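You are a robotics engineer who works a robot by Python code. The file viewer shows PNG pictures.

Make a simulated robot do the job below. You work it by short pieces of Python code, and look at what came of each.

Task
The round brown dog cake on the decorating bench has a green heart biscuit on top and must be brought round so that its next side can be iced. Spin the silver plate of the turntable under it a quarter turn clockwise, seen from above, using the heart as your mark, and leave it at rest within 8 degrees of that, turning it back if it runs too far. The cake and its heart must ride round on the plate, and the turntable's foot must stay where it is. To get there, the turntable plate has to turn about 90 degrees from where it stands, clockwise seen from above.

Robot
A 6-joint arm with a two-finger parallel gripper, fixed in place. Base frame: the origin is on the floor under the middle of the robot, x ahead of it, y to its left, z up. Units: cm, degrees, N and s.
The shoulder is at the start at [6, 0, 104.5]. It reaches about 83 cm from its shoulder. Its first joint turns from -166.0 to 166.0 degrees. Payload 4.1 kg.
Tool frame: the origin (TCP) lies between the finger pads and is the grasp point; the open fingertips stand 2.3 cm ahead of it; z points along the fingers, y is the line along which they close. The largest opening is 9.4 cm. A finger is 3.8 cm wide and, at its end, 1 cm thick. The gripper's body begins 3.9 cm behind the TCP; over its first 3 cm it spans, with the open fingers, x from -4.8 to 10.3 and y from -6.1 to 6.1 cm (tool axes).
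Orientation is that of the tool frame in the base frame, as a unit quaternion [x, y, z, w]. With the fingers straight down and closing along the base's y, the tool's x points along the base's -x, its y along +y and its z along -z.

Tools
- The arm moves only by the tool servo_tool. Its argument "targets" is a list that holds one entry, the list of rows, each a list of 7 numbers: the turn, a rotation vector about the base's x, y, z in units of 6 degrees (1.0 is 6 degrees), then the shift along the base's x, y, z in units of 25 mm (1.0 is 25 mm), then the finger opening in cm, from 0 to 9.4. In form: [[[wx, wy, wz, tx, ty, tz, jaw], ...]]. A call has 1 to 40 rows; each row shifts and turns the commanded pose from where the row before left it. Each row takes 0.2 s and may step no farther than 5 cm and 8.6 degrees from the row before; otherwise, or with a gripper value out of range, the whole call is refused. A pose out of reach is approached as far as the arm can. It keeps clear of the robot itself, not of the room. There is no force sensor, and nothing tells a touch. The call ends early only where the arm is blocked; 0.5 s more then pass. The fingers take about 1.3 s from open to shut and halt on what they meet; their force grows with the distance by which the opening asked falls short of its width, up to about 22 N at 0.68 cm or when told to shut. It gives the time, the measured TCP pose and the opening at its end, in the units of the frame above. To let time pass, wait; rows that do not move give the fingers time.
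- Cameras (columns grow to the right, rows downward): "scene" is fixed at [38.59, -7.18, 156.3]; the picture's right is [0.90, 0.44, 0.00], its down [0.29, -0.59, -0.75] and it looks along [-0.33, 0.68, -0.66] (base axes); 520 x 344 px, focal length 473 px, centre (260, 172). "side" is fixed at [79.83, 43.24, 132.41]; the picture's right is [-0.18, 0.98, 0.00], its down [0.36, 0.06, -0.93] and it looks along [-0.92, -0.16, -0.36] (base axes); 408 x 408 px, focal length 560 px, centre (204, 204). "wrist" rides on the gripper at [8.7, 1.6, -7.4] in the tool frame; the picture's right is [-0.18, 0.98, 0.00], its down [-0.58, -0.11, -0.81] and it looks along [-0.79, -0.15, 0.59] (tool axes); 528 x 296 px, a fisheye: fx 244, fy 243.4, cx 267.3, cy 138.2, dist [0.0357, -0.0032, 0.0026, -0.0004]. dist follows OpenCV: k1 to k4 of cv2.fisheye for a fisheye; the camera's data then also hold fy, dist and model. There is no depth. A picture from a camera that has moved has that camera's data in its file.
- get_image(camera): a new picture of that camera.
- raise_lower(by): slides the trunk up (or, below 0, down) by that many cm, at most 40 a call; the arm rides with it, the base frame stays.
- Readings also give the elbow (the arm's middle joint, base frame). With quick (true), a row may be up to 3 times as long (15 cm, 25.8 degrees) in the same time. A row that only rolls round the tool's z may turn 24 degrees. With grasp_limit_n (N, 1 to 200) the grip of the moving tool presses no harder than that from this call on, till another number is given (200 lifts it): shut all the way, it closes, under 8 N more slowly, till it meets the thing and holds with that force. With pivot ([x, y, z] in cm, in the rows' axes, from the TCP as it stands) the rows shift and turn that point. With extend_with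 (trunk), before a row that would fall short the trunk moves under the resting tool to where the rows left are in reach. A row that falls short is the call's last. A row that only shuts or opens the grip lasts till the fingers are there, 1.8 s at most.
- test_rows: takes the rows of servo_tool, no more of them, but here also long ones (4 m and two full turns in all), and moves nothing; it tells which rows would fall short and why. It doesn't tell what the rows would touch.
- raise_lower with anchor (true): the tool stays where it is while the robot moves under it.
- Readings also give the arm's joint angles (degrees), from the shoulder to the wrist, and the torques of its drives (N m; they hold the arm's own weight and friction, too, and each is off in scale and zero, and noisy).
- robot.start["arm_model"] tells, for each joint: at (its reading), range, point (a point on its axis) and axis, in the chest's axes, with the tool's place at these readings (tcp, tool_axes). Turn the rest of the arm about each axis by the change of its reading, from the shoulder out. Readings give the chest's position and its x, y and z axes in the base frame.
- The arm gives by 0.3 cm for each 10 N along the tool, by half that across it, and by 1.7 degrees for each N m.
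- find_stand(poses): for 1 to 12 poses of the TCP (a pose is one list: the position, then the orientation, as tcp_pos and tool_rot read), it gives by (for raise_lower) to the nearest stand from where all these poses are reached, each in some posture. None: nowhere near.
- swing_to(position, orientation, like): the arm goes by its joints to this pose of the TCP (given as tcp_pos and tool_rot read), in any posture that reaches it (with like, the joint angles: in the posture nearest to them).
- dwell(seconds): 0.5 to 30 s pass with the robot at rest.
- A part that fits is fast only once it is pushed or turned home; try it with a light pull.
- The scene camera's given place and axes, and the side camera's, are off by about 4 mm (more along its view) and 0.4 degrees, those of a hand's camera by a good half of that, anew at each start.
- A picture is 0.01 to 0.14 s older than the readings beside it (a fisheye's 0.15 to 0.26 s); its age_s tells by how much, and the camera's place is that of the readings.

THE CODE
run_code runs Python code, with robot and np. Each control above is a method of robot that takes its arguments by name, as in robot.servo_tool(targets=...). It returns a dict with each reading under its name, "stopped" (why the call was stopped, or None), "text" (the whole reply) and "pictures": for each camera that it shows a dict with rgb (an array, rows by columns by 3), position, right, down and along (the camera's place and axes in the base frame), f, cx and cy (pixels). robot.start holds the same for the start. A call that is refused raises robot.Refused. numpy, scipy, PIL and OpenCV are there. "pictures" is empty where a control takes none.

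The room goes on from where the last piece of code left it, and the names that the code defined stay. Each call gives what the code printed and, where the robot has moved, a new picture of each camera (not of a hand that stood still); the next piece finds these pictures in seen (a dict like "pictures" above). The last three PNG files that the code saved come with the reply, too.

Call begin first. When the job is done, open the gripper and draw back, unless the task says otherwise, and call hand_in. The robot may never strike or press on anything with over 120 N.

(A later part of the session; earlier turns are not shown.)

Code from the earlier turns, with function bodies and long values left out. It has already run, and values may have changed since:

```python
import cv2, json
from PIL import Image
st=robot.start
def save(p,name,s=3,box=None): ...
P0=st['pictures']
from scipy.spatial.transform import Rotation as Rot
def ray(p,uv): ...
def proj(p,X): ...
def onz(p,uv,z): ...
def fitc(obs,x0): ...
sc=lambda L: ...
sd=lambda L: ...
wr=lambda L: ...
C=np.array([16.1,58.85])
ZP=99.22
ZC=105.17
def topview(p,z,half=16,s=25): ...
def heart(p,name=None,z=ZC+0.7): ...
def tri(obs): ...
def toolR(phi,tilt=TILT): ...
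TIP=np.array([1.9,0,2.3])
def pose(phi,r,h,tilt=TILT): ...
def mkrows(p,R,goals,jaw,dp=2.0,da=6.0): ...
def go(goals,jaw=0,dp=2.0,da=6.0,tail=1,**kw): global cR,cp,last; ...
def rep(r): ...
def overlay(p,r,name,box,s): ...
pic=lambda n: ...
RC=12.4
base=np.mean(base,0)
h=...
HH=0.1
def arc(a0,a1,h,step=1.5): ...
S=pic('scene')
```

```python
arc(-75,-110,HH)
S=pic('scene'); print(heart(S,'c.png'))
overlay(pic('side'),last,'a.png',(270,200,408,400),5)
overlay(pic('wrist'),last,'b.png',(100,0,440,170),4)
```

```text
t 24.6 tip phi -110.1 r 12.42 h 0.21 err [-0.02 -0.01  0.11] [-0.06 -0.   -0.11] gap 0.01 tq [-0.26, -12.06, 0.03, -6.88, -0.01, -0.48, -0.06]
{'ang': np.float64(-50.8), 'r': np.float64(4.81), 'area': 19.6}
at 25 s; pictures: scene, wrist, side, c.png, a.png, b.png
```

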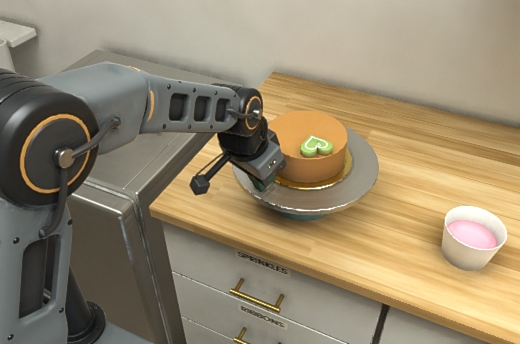

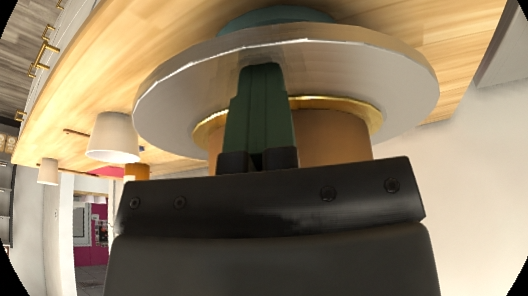

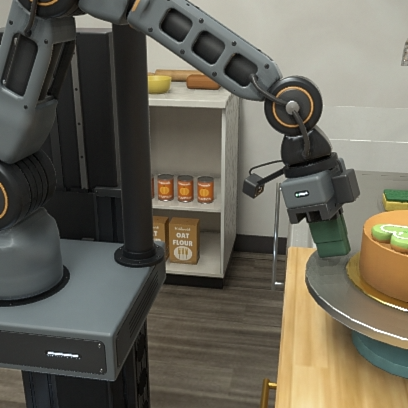

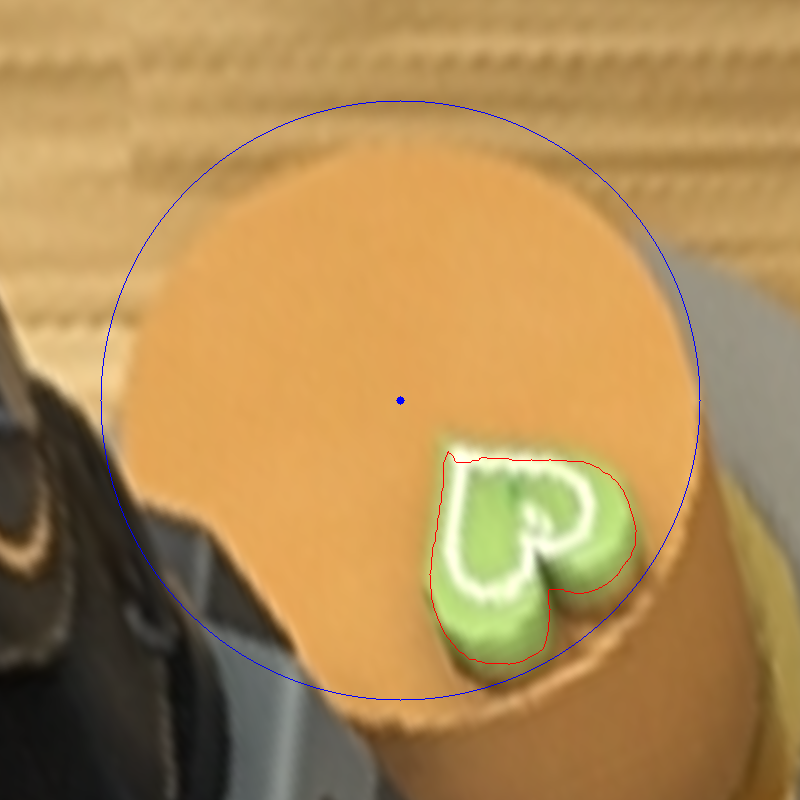

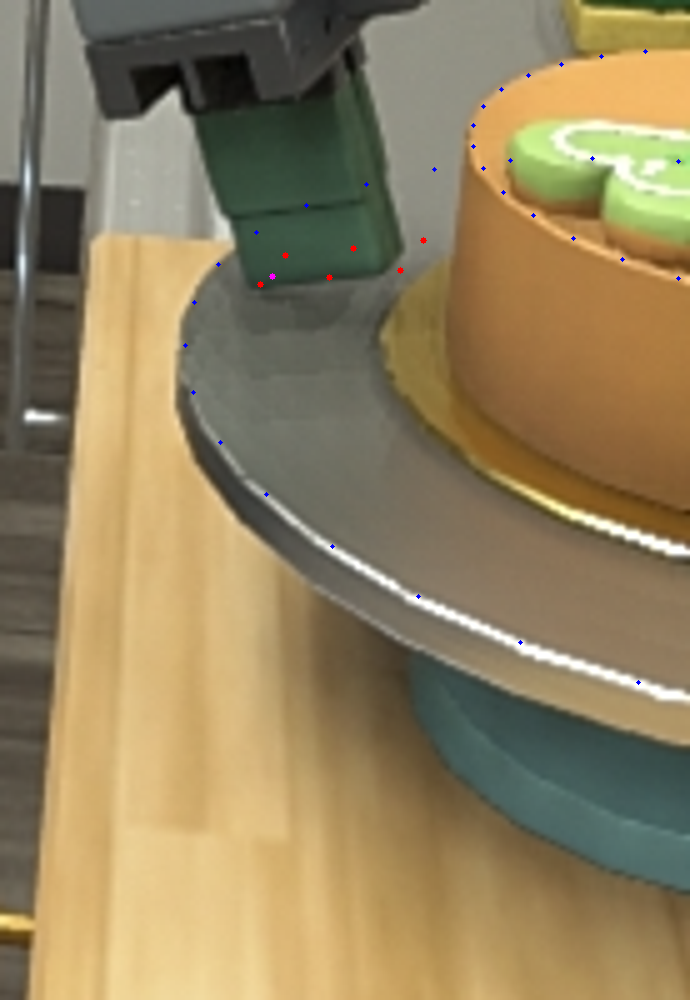

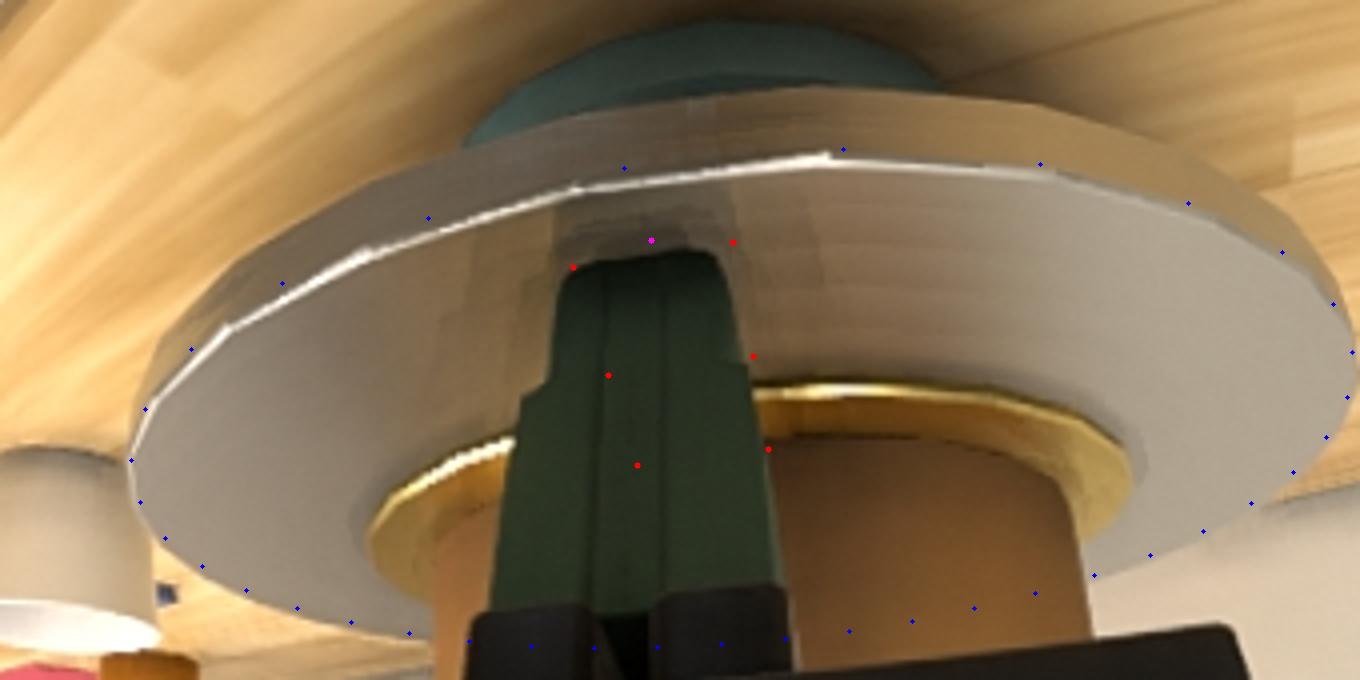

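```python
HH=0.03
go([pose(-110,RC,HH)],tail=1)
arc(-110,-145,HH)
from scipy import ndimage as ndi
def white(p,z):
    T=topview(p,z,10,20).astype(float)
    g=(np.arange(400)+.5)/20-10; X,Y=np.meshgrid(g,-g)
    green=(T[...,1]>T[...,0]+2)&(T[...,1]>T[...,2]+35)
    m=ndi.binary_dilation(ndi.binary_opening(green,iterations=2),iterations=10)&(np.hypot(X,Y)<7.3)
    return np.clip(T[...,2]-150,0,None)*m
def turn(p,z=106.45):
    A=white(P0['scene'],z).astype('f4');B=white(p,z).astype('f4'); best=[]
    for a in np.arange(-120,10,0.5):
        Ar=cv2.warpAffine(A,cv2.getRotationMatrix2D((199.5,199.5),float(a),1),(400,400))
        c=cv2.matchTemplate(cv2.copyMakeBorder(B,20,20,20,20,0),Ar,cv2.TM_CCORR_NORMED)
        _,mx,_,loc=cv2.minMaxLoc(c); best.append((round(mx,3),float(a),(loc[0]-20)/20,-(loc[1]-20)/20,round(float(c[20,20]),3)))
    return max(best),max(best,key=lambda b:b[4])[1]
print('prev',turn(S))
S=pic('scene'); print(heart(S,'c.png'))
for z in (106.2,106.45,106.7): print(z,turn(S,z))
overlay(pic('wrist'),last,'b.png',(100,0,440,170),4)
```

```text
t 25.1 tip phi -110.1 r 12.42 h 0.21 err [-0.03 -0.01  0.18] [-0.08 -0.01 -0.01] gap 0.01 tq [-0.45, -11.36, 0.11, -6.26, -0.02, -0.25, -0.03]
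t 30.8 tip phi -144.8 r 12.55 h 0.15 err [-0.11 -0.13  0.13] [ 0.08 -0.26 -0.13] gap 0.01 tq [-0.39, -12.69, 0.17, -5.92, -0.16, -0.19, 0.0]
prev ((0.963, -52.0, -0.2, -0.05, 0.67), -54.5)
{'ang': np.float64(-87.6), 'r': np.float64(4.89), 'area': 19.5}
106.2 ((0.934, -85.5, -0.85, 0.2, 0.201), -95.0)
106.45 ((0.933, -85.0, -0.45, 0.0, 0.338), -90.0)
106.7 ((0.93, -84.5, -0.05, -0.2, 0.731), -85.0)
at 31 s; pictures: scene, wrist, side, c.png, b.png
```

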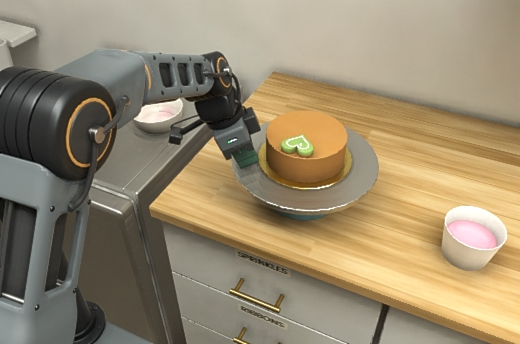

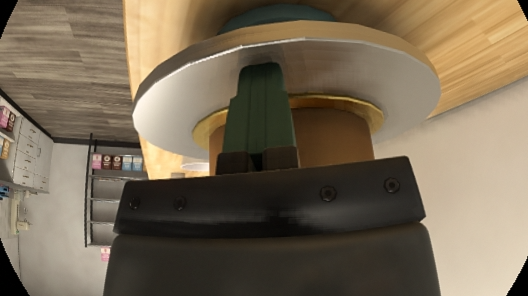

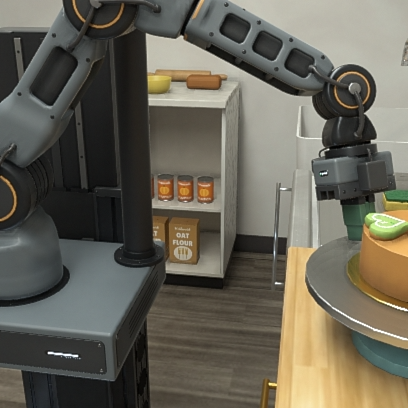

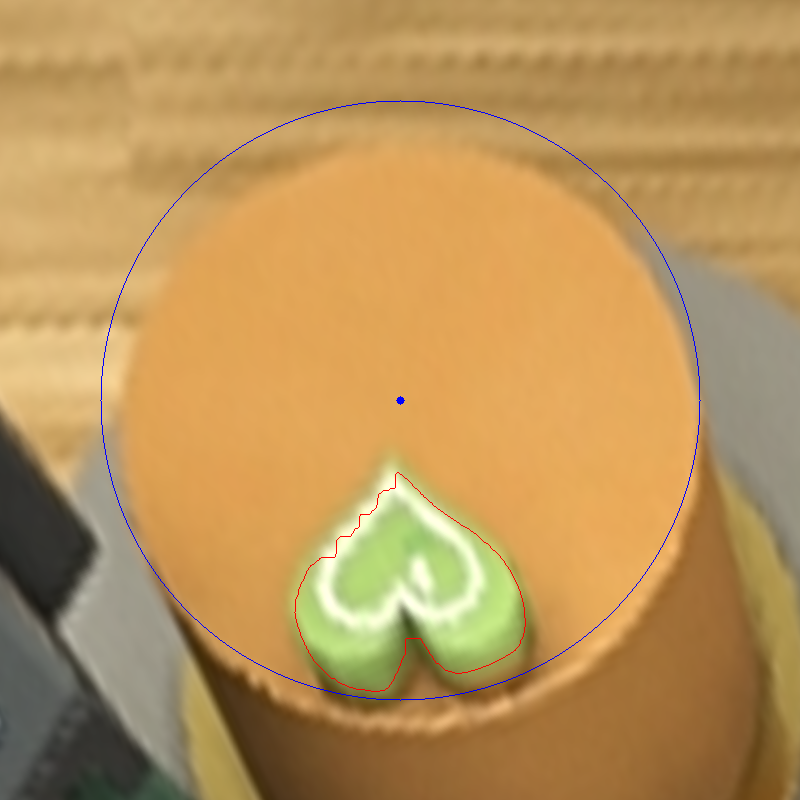

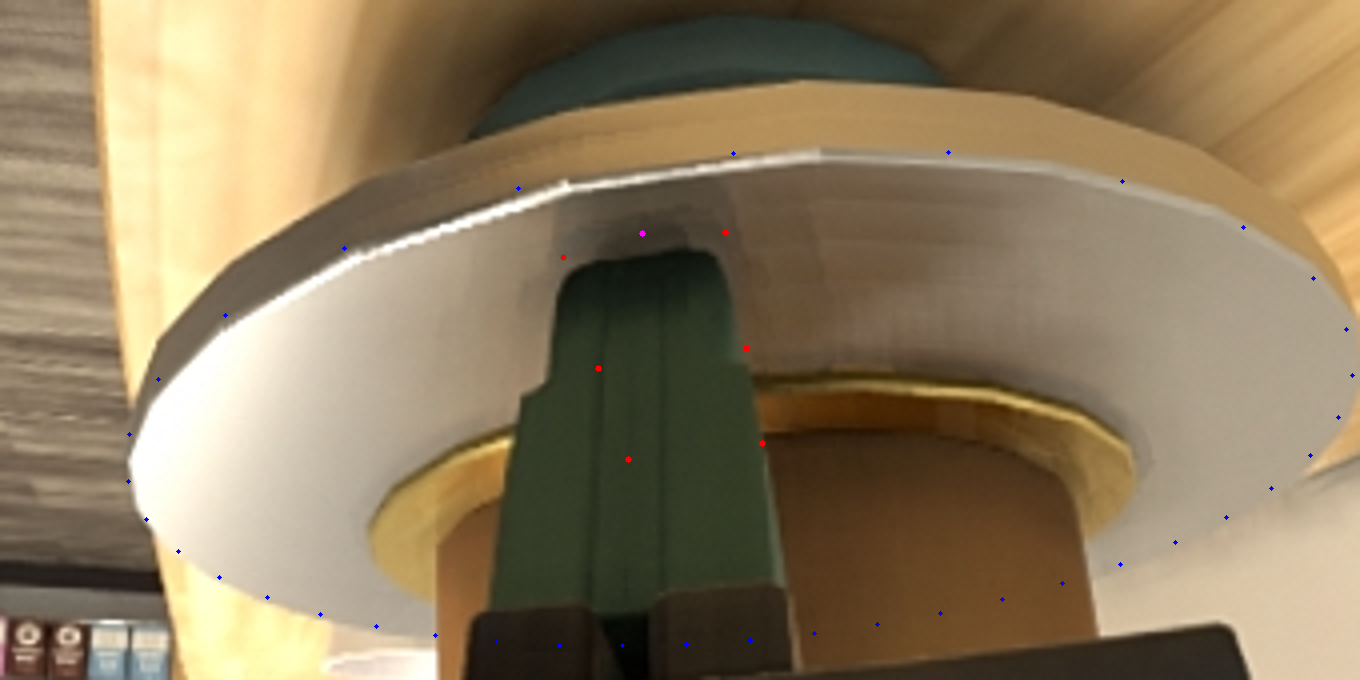

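```python
arc(-145,-149.3,HH,step=1.0)
robot.dwell(seconds=1.0)
print('before lift',turn(pic('scene'),106.6))
overlay(pic('wrist'),last,'b.png',(100,0,440,170),4)
go([pose(-149.3,RC,0.6)],dp=0.12,tail=0)
go([pose(-149.3,RC+0.5,3)],dp=0.6,tail=2)
S=pic('scene'); print('after lift',turn(S,106.6),heart(S,'c.png'))
```

```text
t 32.7 tip phi -149.4 r 12.33 h 0.21 err [0.06 0.05 0.18] [0.06 0.19 0.05] gap 0.01 tq [0.66, -13.39, 0.11, -5.45, -0.38, -0.21, -0.03]
before lift ((0.945, -90.5, -0.1, -0.1, 0.822), -91.5)
t 35.0 tip phi -148.6 r 12.50 h 0.47 err [-0.01 -0.19 -0.13] [ 0.03 -0.05 -0.09] gap 0.01 tq [-0.45, -15.41, 0.23, -7.42, -0.27, -0.12, -0.04]
t 36.5 tip phi -149.5 r 12.92 h 2.96 err [-0.05  0.03 -0.04] [ 0.03 -0.05 -0.09] gap 0.01 tq [-0.03, -14.77, 0.24, -7.29, -0.35, -0.16, -0.02]
after lift ((0.947, -89.5, -0.15, -0.1, 0.763), -91.0) {'ang': np.float64(-91.9), 'r': np.float64(4.92), 'area': 19.5}
at 37 s; pictures: scene, wrist, side, b.png, c.png
```

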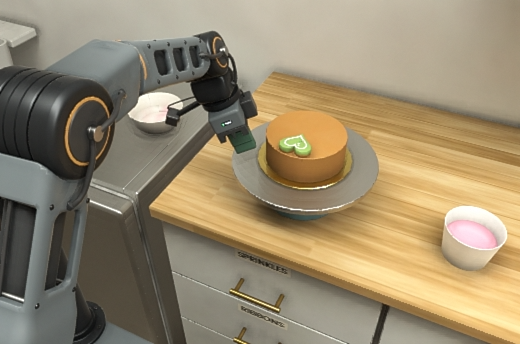

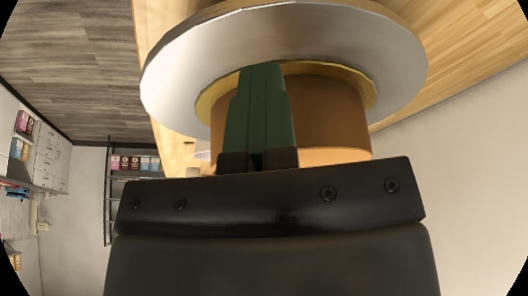

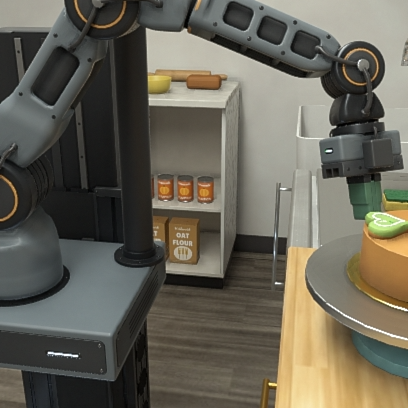

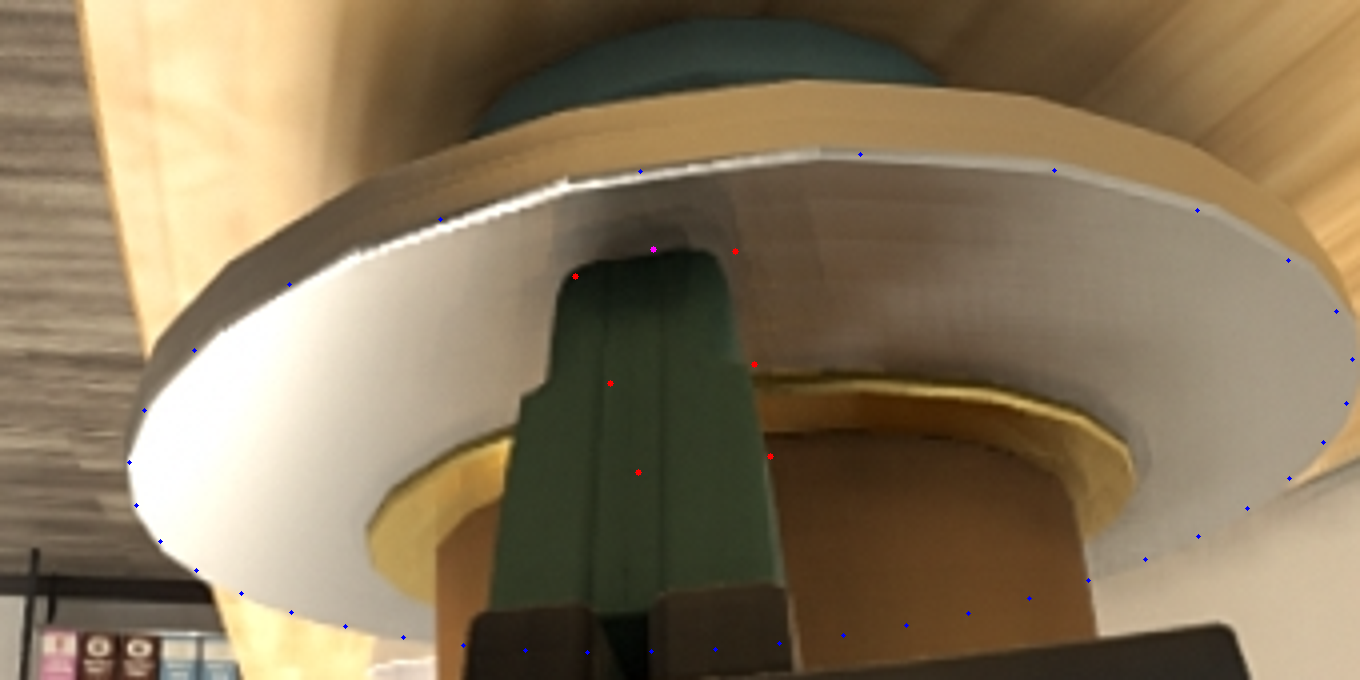

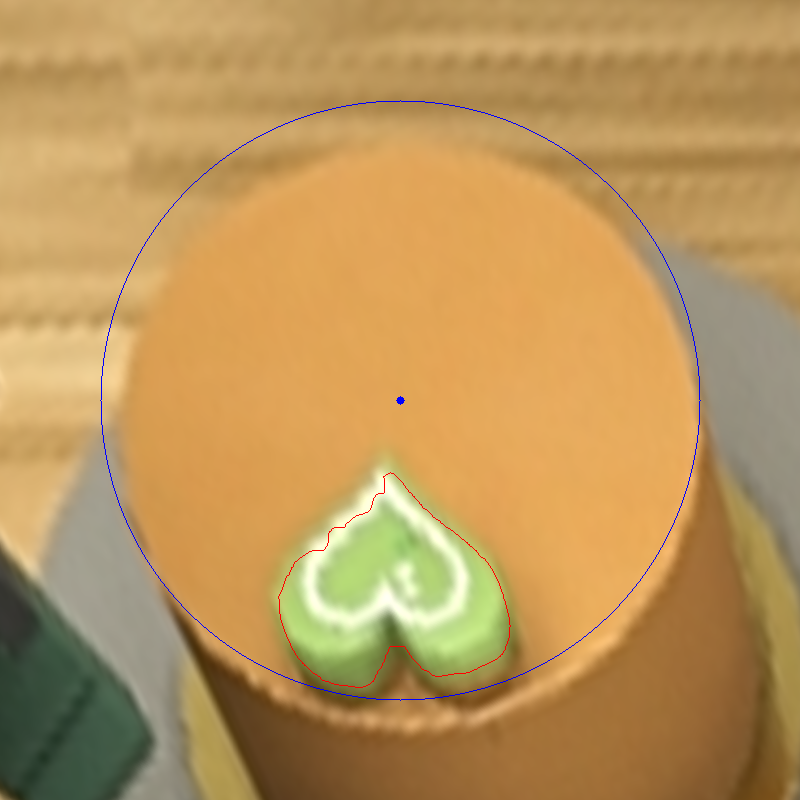

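```python
go([pose(-149.3,15,16)],tail=0)
go([(np.array(st['tcp_pos']),Rot.from_quat(st['tool_rot']))],jaw=9.4,tail=3)
t1=turn(pic('scene'),106.6)
robot.dwell(seconds=4)
S=pic('scene'); D=pic('side'); print(t1,turn(S,106.6))
def trio(a,b,box,s,name):
    c=lambda x:x[box[1]:box[3],box[0]:box[2]]
    A,B=c(a['rgb']),c(b['rgb']); df=np.clip(np.abs(A.astype(int)-B)*3,0,255).astype('u1')
    save(np.hstack([A,B,df]),name,s)
trio(P0['scene'],S,(220,90,400,240),3,'a.png'); trio(P0['side'],D,(280,190,408,408),4,'b.png')
```

```text
t 38.4 tip phi -148.8 r 14.91 h 16.01 err [ 0.14 -0.06  0.01] [ 0.03 -0.05 -0.09] gap 0.01 tq [-0.17, -14.18, 0.24, -8.03, -0.43, -0.1, -0.07]
t 41.1 tip phi -135.2 r 32.56 h 20.27 err [ 0.01 -0.24 -0.05] [ 0.11 -0.23  0.11] gap 9.4 tq [0.33, -8.99, 0.35, -7.46, 0.04, 0.01, -0.1]
((0.948, -89.5, -0.15, -0.1, 0.764), -91.0) ((0.948, -90.0, -0.1, -0.1, 0.81), -91.0)
at 45 s; pictures: scene, wrist, side, a.png, b.png
```

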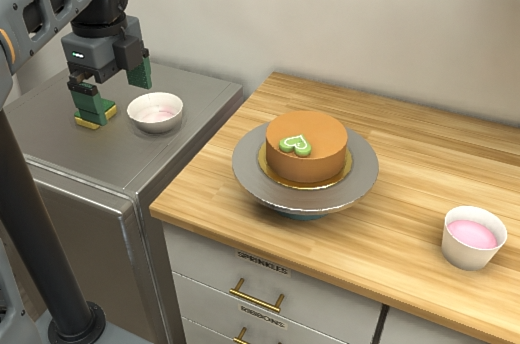

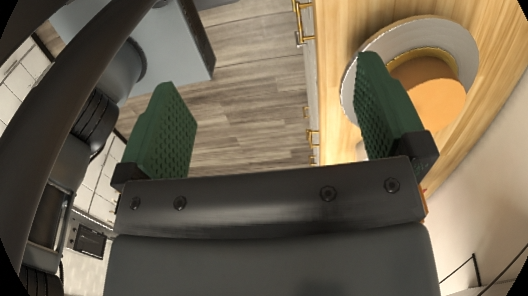

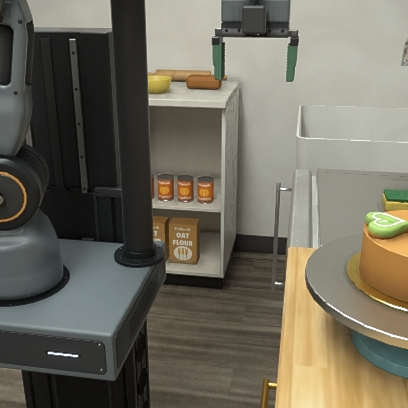

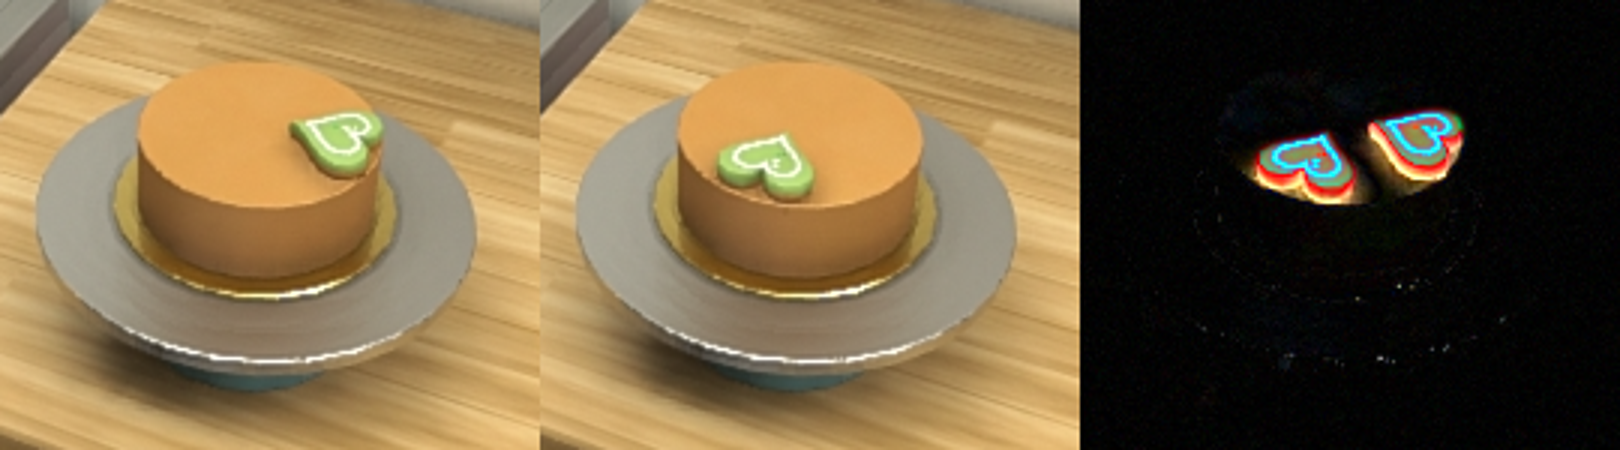

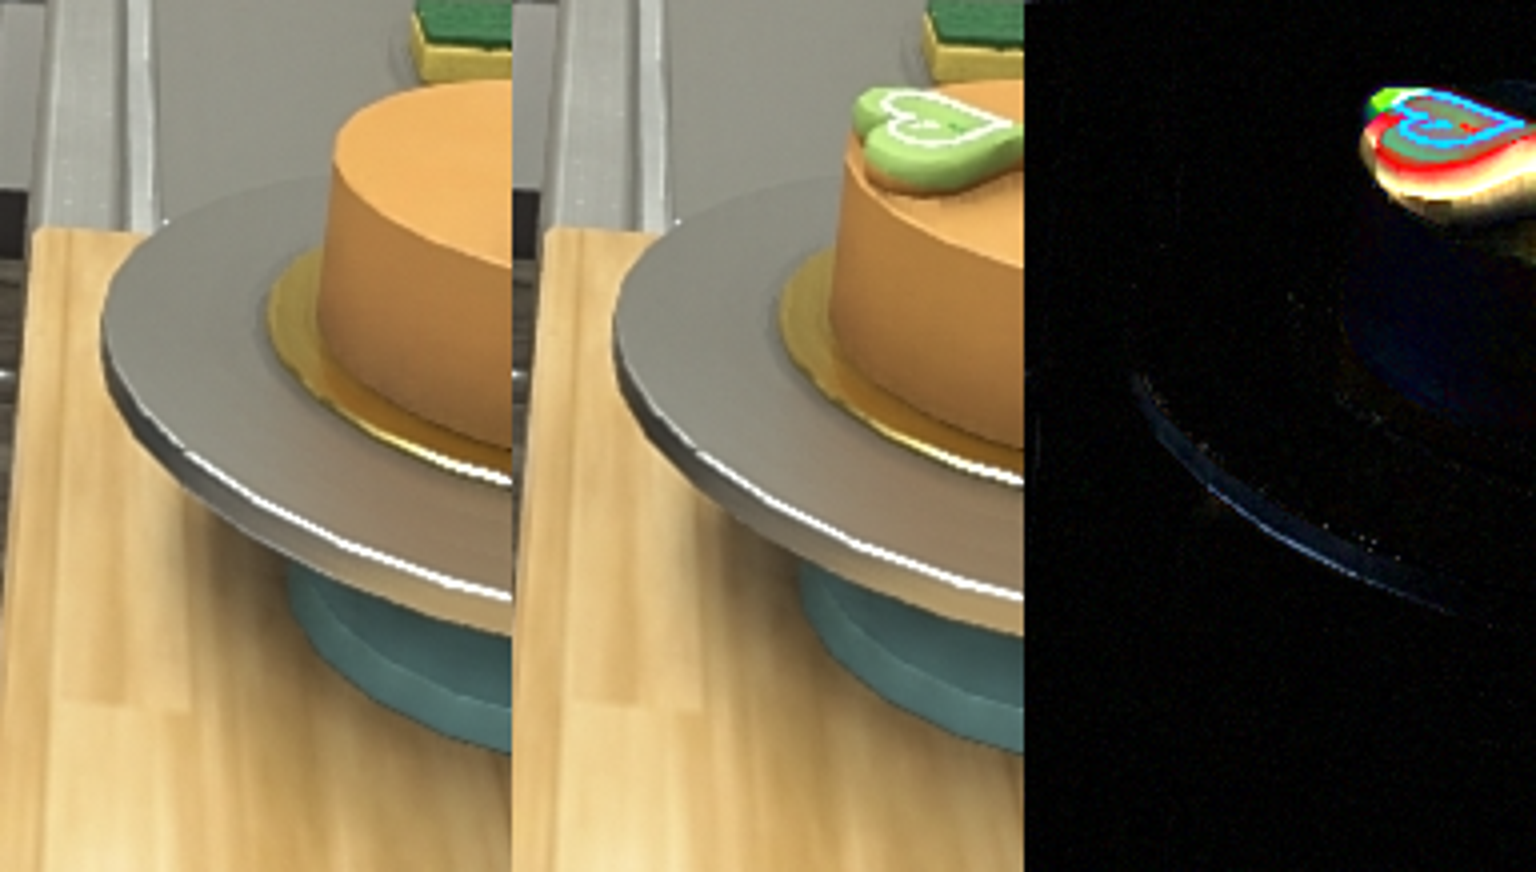

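Request:
hand_in()

```text
Handed in.
```

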